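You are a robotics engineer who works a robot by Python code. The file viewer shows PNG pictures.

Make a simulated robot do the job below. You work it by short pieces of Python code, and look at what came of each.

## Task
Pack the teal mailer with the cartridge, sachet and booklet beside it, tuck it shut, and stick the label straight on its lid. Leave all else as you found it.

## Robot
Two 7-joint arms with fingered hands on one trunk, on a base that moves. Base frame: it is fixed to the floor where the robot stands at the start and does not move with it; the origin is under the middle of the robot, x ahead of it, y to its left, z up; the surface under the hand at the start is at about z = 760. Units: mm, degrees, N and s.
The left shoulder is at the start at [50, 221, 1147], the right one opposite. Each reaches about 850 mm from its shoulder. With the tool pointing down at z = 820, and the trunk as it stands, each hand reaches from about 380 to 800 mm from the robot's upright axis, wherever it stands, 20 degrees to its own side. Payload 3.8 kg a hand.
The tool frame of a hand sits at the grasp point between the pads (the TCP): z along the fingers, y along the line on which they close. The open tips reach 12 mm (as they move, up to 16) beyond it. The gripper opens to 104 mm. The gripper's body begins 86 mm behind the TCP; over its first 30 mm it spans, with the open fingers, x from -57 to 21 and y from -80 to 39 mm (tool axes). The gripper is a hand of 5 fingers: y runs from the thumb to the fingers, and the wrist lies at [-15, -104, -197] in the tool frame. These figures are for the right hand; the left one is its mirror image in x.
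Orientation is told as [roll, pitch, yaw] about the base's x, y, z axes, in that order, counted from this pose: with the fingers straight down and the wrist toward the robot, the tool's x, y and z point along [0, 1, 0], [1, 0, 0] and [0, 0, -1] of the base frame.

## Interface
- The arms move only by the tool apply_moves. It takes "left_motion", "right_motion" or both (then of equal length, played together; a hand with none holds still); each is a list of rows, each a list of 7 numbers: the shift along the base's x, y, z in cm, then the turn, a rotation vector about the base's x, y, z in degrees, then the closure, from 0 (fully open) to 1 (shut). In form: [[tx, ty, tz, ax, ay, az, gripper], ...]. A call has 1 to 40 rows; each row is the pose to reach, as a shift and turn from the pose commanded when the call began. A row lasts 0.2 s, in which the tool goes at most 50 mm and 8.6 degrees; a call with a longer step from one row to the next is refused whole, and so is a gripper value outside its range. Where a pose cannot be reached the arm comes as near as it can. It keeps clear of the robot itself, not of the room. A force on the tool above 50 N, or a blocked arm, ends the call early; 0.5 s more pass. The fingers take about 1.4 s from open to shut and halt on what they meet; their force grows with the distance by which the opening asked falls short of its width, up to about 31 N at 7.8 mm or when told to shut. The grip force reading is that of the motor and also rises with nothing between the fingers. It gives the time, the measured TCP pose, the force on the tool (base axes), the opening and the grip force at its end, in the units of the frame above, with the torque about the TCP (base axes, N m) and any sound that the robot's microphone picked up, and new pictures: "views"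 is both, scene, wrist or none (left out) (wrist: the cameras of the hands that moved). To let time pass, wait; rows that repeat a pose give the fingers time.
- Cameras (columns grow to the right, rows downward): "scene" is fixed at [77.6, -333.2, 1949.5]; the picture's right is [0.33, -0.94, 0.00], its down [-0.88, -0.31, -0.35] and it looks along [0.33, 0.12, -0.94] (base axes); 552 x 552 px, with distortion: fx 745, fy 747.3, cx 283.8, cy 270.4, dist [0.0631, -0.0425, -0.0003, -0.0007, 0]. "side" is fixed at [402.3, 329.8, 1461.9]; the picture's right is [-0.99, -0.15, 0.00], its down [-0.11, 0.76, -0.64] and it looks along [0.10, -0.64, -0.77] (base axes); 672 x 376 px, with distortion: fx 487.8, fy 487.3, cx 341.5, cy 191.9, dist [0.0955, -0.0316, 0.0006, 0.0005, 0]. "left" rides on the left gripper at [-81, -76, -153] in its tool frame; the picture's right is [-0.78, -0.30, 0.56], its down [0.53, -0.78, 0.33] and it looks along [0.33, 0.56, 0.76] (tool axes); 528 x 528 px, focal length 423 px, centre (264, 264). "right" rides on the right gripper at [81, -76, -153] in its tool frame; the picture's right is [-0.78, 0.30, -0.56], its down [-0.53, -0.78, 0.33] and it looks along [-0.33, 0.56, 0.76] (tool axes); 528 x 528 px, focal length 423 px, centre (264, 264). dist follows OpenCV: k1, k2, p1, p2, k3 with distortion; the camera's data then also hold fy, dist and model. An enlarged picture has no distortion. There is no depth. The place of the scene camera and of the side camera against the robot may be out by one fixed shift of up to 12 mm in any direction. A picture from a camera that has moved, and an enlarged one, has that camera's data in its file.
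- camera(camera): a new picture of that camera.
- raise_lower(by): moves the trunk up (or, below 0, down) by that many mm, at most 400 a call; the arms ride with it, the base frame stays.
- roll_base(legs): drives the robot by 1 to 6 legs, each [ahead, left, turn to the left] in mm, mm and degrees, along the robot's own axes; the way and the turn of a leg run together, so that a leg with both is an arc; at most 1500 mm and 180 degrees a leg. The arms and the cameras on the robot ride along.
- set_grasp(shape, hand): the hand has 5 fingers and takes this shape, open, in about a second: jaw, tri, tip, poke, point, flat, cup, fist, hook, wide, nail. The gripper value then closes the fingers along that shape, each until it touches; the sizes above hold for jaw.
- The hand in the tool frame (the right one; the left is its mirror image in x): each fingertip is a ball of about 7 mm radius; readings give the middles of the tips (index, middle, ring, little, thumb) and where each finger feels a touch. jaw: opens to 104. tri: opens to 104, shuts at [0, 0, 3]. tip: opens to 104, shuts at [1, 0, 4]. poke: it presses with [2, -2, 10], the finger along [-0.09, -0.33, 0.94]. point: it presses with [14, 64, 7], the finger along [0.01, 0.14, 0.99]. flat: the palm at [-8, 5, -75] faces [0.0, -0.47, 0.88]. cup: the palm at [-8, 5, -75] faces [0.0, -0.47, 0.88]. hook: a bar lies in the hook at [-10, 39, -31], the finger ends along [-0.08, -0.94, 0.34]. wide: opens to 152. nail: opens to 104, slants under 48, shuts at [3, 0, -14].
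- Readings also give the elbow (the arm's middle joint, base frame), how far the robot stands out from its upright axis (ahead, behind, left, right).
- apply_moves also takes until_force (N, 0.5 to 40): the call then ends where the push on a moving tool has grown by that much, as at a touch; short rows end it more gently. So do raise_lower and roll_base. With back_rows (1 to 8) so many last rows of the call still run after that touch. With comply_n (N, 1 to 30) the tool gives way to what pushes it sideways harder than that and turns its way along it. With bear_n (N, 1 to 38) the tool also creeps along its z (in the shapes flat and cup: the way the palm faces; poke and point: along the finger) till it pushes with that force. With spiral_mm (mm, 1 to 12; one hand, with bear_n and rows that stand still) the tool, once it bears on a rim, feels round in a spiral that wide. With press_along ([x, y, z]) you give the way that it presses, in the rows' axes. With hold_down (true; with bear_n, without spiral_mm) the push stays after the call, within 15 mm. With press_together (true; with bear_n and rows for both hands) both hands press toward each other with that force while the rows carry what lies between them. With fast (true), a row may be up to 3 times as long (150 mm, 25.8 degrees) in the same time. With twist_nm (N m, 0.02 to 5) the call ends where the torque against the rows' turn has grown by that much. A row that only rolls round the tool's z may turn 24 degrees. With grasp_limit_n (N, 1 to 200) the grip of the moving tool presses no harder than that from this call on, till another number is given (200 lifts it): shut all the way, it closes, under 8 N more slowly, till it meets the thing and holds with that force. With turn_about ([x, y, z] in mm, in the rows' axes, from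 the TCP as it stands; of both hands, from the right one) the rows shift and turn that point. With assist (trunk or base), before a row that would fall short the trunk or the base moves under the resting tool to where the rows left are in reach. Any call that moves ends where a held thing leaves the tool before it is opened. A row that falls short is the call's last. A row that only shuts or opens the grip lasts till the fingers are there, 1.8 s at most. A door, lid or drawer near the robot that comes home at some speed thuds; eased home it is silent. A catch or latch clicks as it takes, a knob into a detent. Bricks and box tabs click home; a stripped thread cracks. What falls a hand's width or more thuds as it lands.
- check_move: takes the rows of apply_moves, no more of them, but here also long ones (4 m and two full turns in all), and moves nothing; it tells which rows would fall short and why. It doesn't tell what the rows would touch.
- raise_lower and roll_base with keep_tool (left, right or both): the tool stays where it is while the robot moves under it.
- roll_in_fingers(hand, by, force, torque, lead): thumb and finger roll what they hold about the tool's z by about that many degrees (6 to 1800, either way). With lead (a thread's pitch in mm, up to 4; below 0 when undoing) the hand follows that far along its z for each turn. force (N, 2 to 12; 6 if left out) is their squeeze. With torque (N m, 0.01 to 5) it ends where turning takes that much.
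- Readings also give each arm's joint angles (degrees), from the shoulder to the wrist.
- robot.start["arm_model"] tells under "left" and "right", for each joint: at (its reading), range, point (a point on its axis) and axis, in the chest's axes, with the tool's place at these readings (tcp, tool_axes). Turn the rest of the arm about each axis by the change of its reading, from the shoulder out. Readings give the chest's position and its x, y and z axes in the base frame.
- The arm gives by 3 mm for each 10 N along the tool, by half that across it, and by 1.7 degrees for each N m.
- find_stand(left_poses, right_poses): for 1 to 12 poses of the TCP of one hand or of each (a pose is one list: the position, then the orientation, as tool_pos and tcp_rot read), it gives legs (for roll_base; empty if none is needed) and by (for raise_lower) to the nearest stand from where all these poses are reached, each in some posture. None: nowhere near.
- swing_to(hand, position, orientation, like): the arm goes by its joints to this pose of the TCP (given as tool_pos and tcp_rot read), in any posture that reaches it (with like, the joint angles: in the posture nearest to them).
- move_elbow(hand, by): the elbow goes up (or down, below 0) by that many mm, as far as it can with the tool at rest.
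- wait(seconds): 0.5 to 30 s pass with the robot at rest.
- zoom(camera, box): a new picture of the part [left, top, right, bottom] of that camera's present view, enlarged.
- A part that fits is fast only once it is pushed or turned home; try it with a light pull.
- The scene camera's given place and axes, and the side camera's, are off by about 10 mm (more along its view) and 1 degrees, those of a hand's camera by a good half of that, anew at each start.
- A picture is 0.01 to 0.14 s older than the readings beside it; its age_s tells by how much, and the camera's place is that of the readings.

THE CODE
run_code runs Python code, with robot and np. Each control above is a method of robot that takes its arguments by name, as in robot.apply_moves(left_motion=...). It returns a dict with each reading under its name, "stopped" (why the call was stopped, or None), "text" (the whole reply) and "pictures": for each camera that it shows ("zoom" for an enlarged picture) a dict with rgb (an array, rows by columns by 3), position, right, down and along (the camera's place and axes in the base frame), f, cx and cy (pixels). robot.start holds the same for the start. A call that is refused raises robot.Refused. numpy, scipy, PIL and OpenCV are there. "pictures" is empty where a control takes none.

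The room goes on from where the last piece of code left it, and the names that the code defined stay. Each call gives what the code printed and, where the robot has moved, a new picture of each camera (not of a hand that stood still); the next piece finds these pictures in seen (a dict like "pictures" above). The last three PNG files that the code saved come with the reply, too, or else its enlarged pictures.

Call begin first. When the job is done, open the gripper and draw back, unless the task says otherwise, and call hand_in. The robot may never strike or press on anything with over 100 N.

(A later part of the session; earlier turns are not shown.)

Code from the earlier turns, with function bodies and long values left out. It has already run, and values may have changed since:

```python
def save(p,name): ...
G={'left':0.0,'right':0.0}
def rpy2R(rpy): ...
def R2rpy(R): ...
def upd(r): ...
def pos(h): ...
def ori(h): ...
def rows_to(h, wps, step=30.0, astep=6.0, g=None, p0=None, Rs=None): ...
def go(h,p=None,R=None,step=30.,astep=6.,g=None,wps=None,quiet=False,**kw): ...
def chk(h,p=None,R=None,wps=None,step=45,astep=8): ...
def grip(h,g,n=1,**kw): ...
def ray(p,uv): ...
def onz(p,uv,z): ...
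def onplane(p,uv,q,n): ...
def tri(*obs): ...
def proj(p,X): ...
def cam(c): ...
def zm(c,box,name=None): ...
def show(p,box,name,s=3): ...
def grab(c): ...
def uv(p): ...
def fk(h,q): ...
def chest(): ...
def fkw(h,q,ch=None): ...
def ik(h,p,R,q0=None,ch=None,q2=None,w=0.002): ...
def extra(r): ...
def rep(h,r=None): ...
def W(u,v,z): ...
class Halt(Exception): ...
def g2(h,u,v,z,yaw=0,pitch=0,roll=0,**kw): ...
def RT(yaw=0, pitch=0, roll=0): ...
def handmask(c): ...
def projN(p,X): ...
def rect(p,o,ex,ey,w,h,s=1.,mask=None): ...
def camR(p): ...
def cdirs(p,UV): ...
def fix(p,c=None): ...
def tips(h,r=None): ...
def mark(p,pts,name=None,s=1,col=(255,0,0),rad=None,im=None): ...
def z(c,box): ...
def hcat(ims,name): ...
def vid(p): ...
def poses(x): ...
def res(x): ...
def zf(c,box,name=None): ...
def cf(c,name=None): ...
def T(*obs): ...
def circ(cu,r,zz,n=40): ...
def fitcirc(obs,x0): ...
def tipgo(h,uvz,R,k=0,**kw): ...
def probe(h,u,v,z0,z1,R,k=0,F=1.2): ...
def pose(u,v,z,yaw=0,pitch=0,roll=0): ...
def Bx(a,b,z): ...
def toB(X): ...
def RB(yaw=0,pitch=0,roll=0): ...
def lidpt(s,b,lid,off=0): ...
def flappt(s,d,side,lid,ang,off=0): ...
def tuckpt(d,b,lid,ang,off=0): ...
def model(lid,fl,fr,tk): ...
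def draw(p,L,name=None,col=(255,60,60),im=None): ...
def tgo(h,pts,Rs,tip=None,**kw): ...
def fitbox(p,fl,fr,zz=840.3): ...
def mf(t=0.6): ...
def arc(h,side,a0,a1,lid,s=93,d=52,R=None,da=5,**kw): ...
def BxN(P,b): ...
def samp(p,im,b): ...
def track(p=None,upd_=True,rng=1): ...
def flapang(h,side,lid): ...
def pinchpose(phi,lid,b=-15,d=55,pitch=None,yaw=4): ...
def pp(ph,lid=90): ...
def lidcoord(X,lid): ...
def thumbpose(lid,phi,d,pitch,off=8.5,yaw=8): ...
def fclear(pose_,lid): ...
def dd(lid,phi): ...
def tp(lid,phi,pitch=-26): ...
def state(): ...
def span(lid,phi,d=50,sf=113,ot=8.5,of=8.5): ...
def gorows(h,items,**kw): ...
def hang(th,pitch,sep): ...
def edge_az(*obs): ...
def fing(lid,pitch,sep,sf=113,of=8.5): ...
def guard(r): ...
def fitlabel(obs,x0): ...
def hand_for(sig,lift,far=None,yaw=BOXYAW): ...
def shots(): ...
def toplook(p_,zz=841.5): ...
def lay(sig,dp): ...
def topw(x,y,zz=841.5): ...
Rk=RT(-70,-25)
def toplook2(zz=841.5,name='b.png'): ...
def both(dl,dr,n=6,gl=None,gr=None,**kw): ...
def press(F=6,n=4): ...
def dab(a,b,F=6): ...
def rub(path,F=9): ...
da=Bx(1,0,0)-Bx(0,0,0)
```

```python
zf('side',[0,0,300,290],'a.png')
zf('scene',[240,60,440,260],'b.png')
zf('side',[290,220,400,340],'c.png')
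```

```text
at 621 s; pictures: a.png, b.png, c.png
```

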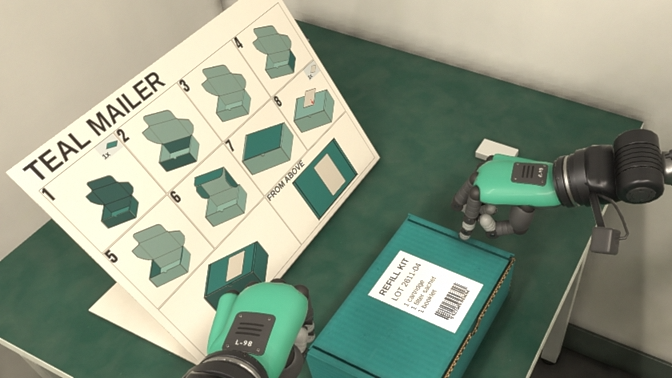

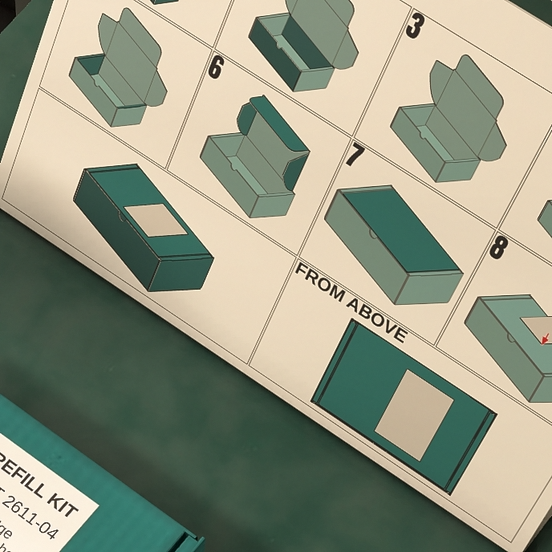

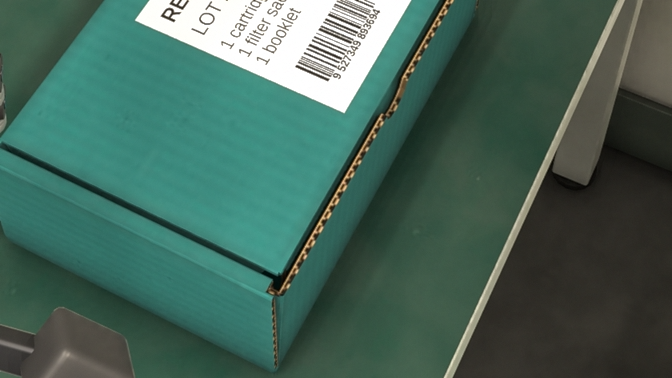

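```python
r=guard(tgo('left',[(-20,70,890),(-64,45,862)],Rk,step=20))
r=tgo('left',[(-64,45,845)],Rk,step=2,until_force=1.2); print(toB(tips('left')[0]).round(1))
r=press(5)
print(r['text'][-400:])
r=guard(go('left',pos('left')+[0,0,15],step=5))
r=guard(tgo('left',[(-30,140,905)],Rk,step=20))
toplook(zf('scene',[125,160,325,360])).save('a.png')
```

```text
left uvz [439.3 108.9 863. ] rot [0.3, -25.0, -87.5] F [-0.1 -0.7 -1.2] T [0.01, -0.03, -0.01] op 0.0 gf 0.1 elb [ 123.  462. 1044.] t 623.5
left uvz [438.8 105.  847.6] rot [0.2, -25.1, -87.5] F [ 0.2 -0.4 -0.2] T [0.0, 0.0, 0.01] op 0.0 gf 0.1 elb [ 119.  456. 1038.] t 625.4
[-64.1  43.  844.9]
press at [-63.5  43.3 844.6] F [-0.4  0.8  4.8]
9, 107.3, 3.8, -31.6, 17.1]
right_elbow: [-63.1, -234.9, 990.7]
left joints allow a turn about the tool's z of: [150.0, -80.0]
trunk travel left (down, up): [-339.0, 118.0]
robot x, y, heading: [25.5, 77.7, -18.4]
stands out: [522.0, 350.0, 456.0, 395.0]
chest position: [3.7, 84.6, 1267.4]
chest axes: [[0.9498, -0.3107, -0.0368], [0.3109, 0.9504, -0.0003], [0.035, -0.0112, 0.9993]]
stops so far: 3
left uvz [439.6 104.8 858.3] rot [0.1, -25.0, -87.7] F [ 0.1  0.  -0.7] T [-0.02, -0.01, 0.02] op 0.0 gf 0.0 elb [ 126.  462. 1041.] t 627.5
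left uvz [477.2 198.3 911.8] rot [-0.3, -24.8, -87.4] F [ 0.1 -0.3  0.5] T [0.01, 0.01, 0.01] op 0.0 gf 0.0 elb [ 128.  492. 1071.] t 629.1
at 629 s; pictures: scene, left, side, a.png
```

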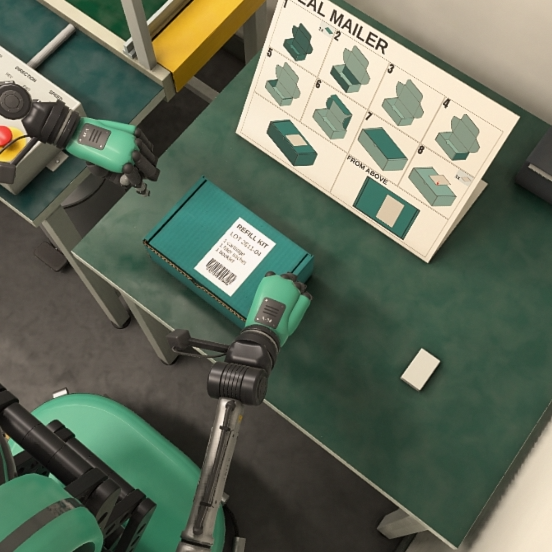

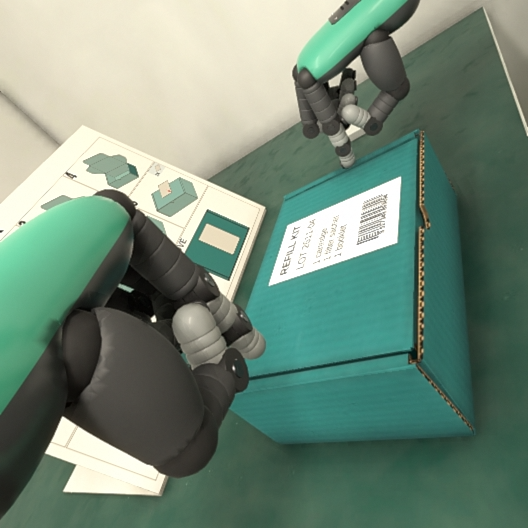

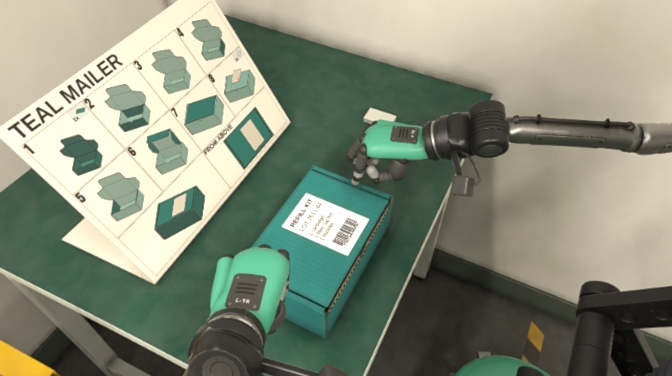

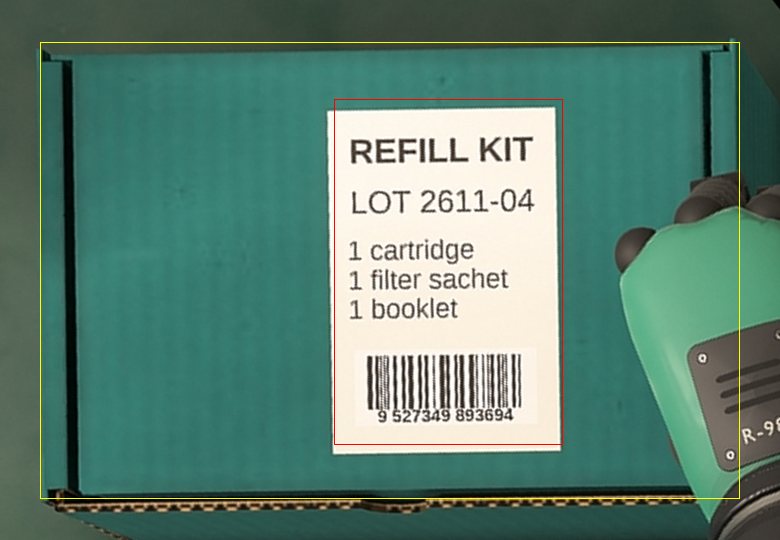

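```python
r=guard(go('right',pos('right')+[0,0,20],step=5))
r=guard(go('right',pos('right')+W(-15,-15,50)-W(0,0,0),step=15))
print(uv(r['right_elbow']))
mf(3)
toplook(zf('scene',[125,160,325,360])).save('a.png')
zf('left',[240,120,460,340],'b.png')
cf('right','c.png')
```

```text
right uvz [486.5 -57.8 861.1] rot [0.0, -24.9, -2.5] F [0.1 0.3 0.5] T [-0.03, 0.0, -0.01] op 0.1 gf 0.1 elb [  17. -250.  996.] t 630.3
right uvz [471.9 -73.  913.2] rot [0.0, -24.9, -2.5] F [1.  0.9 0.1] T [-0.03, 0.03, 0.01] op 0.1 gf 0.0 elb [   6. -268. 1005.] t 631.5
[   5.95 -268.47 1005.3 ]
  meanF L [-0.12  0.01  0.08] [0.01, 0.02, 0.01] R [0.04 0.   0.05] [0.06, 0.03, 0.01]
at 635 s; pictures: scene, right, side, a.png, b.png, c.png
```

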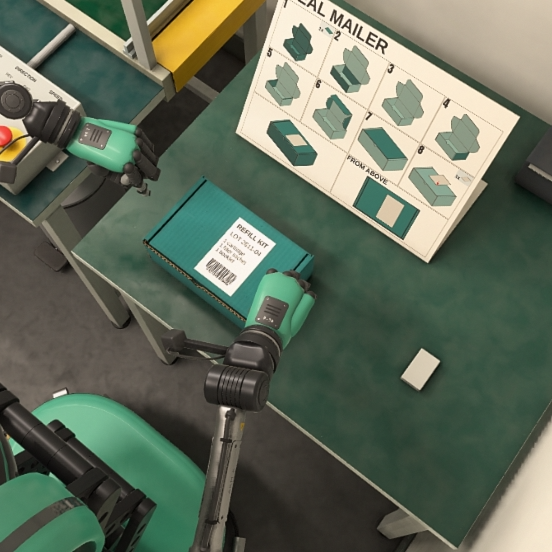

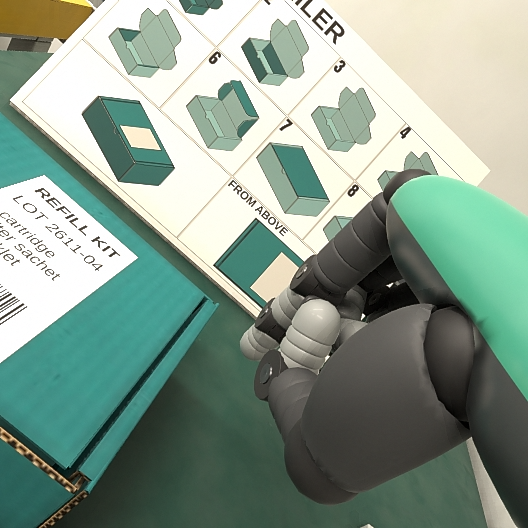

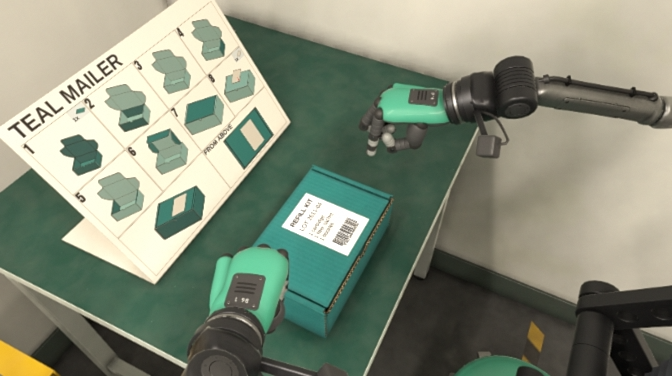

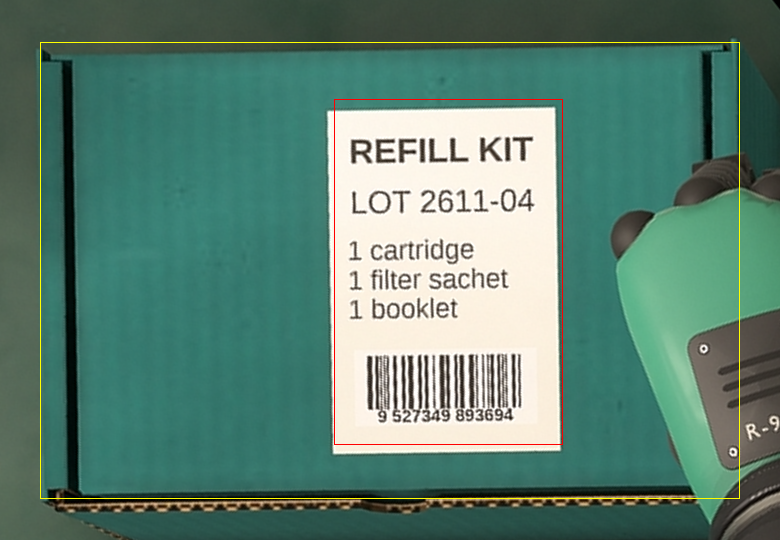

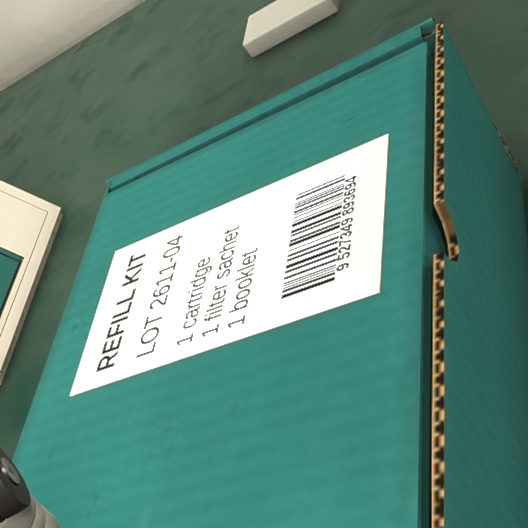

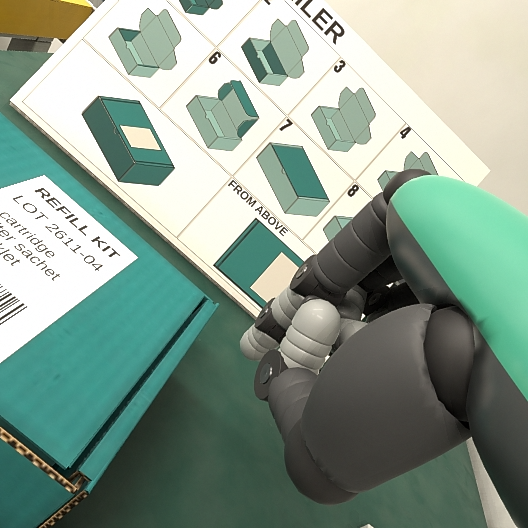

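```python
r=guard(go('left',W(470,235,1010),ori('left'),step=25))
r=guard(go('right',W(465,-120,1000),ori('right'),step=20))
print(uv(r['right_elbow']))
for h in ['left','right']:
    r=upd(robot.set_grasp(shape='tri',hand=h)); 
    r=upd(robot.set_grasp(shape='jaw',hand=h)); G[h]=0
    print(h,r.get('stopped'),r[h+'_opening'] if h+'_opening' in r else [k for k in r if 'open' in k], uv(np.array(tips(h))[0]).round(0))
mf(10)
toplook(zf('scene',[125,160,325,360])).save('a.png')
zf('side',[230,150,420,350],'b.png')
```

```text
left uvz [ 470.6  234.4 1009.7] rot [-0.3, -24.8, -87.3] F [-0.1  0.8  0.3] T [-0.05, -0.04, 0.02] op 0.0 gf 0.0 elb [ 120.  534. 1113.] t 635.9
right uvz [ 465.4 -120.1  999.8] rot [0.0, -24.9, -2.5] F [ 0.3 -0.9 -0.1] T [0.01, 0.0, 0.05] op 0.1 gf 0.0 elb [  16. -320. 1039.] t 637.4
[  16.49 -320.2  1039.1 ]
left None 98.8 [ 483.  181. 1032.]
right None 102.8 [ 515.  -99. 1020.]
  meanF L [0.01 0.09 0.04] [0.0, 0.02, 0.0] R [-0.08 -0.08  0.05] [0.04, 0.03, 0.02]
at 651 s; pictures: scene, right, left, side, a.png, b.png
```

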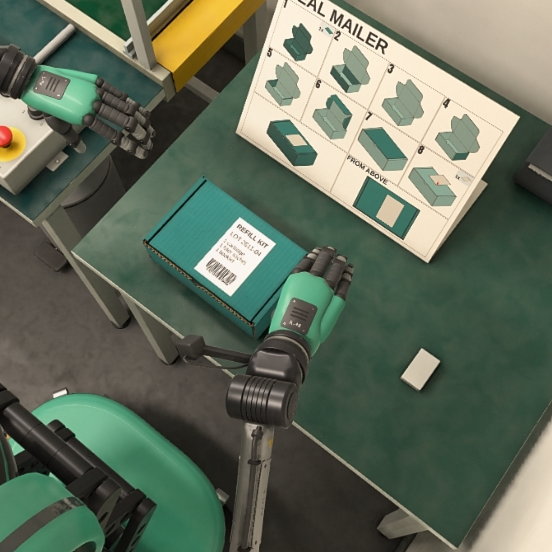

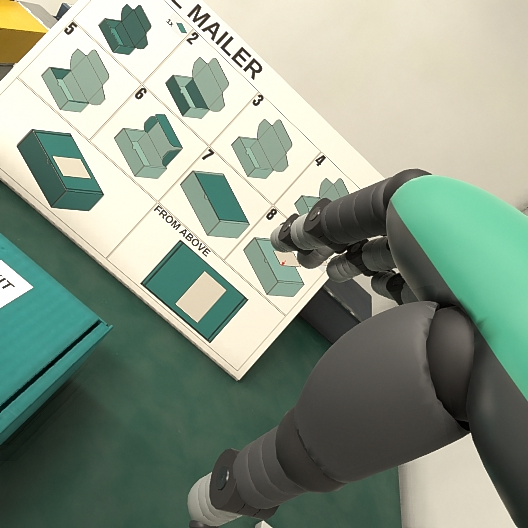

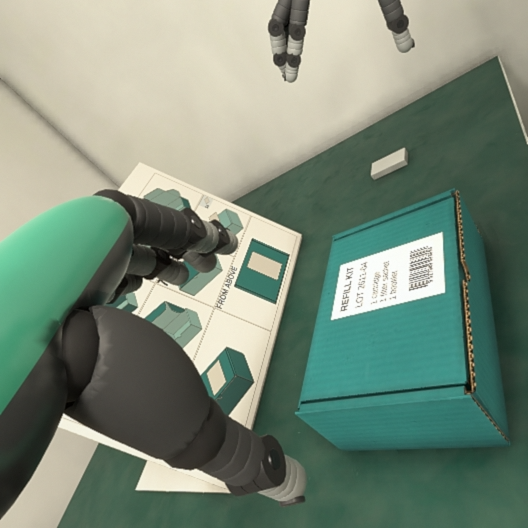

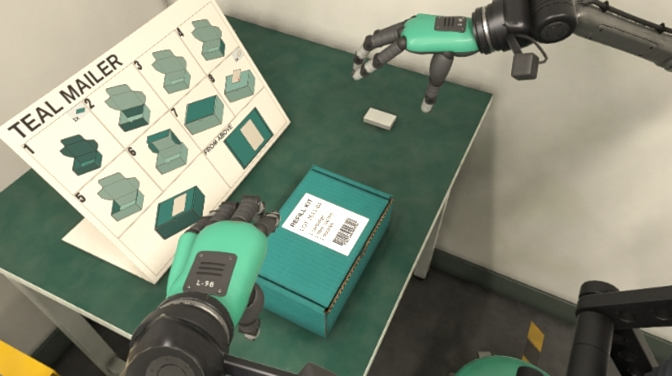

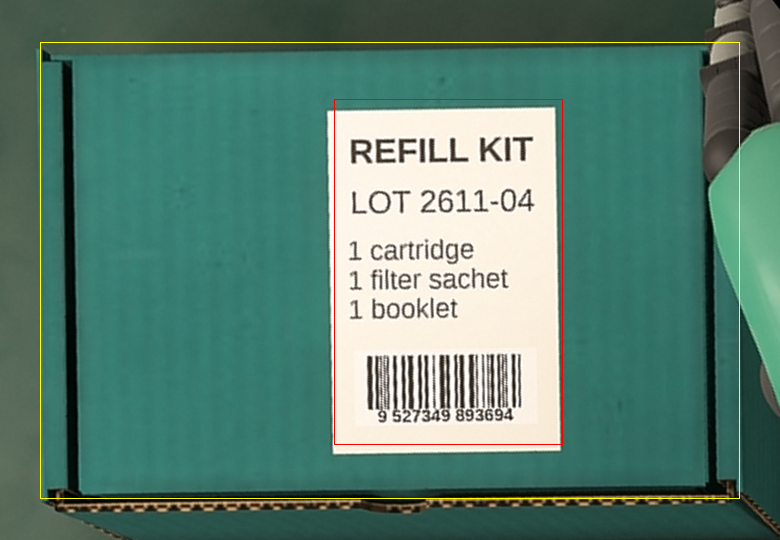

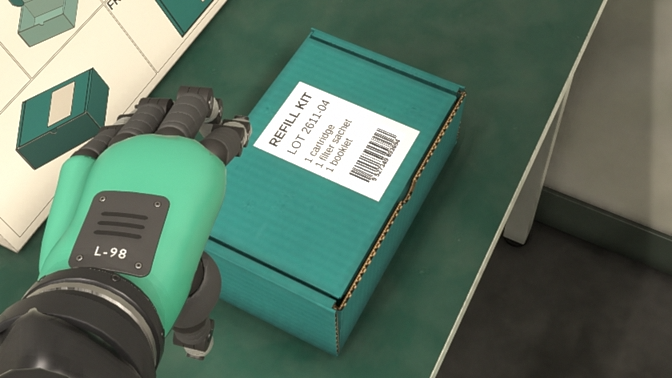

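```python
from PIL import Image
a=robot.start['pictures']['scene']['rgb']; b=seen['scene']['rgb']
Image.fromarray(np.hstack([np.asarray(a),np.asarray(b)]).astype('uint8')).save('a.png')
a=robot.start['pictures']['side']['rgb']; b=seen['side']['rgb']
Image.fromarray(np.vstack([np.asarray(a),np.asarray(b)]).astype('uint8')).save('b.png')
```

```text
at 651 s; pictures: a.png, b.png
```

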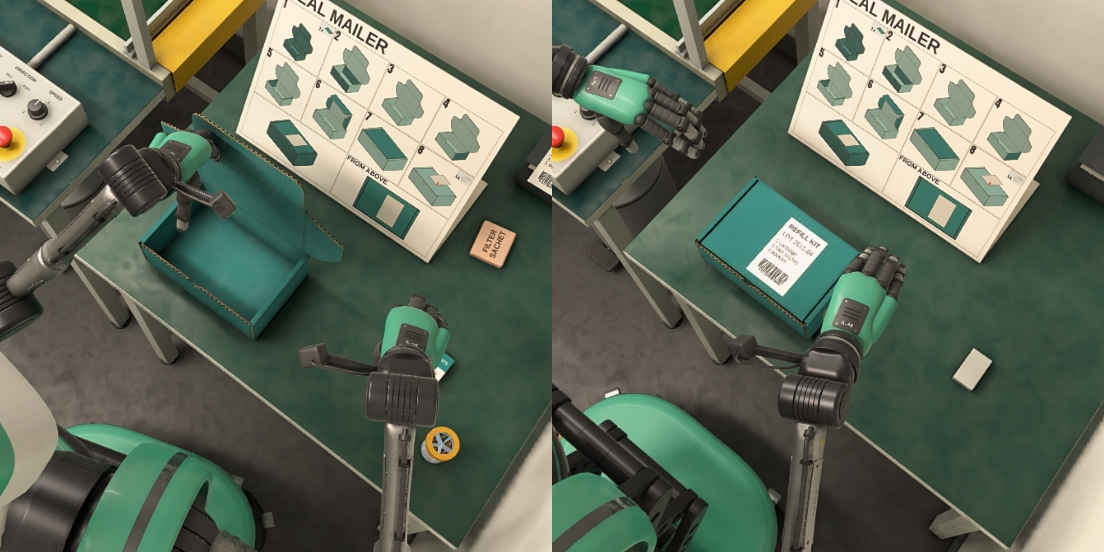

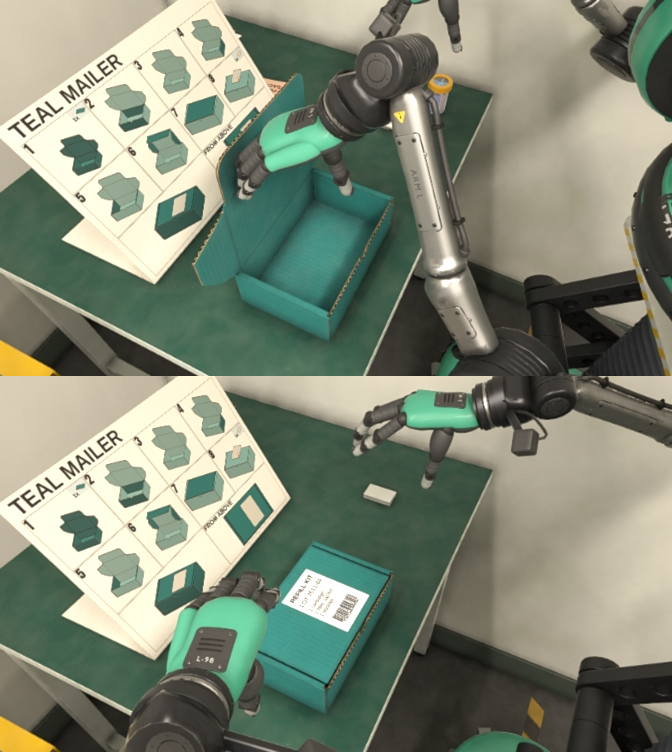

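Request:
hand_in()

```text
Handed in.
```

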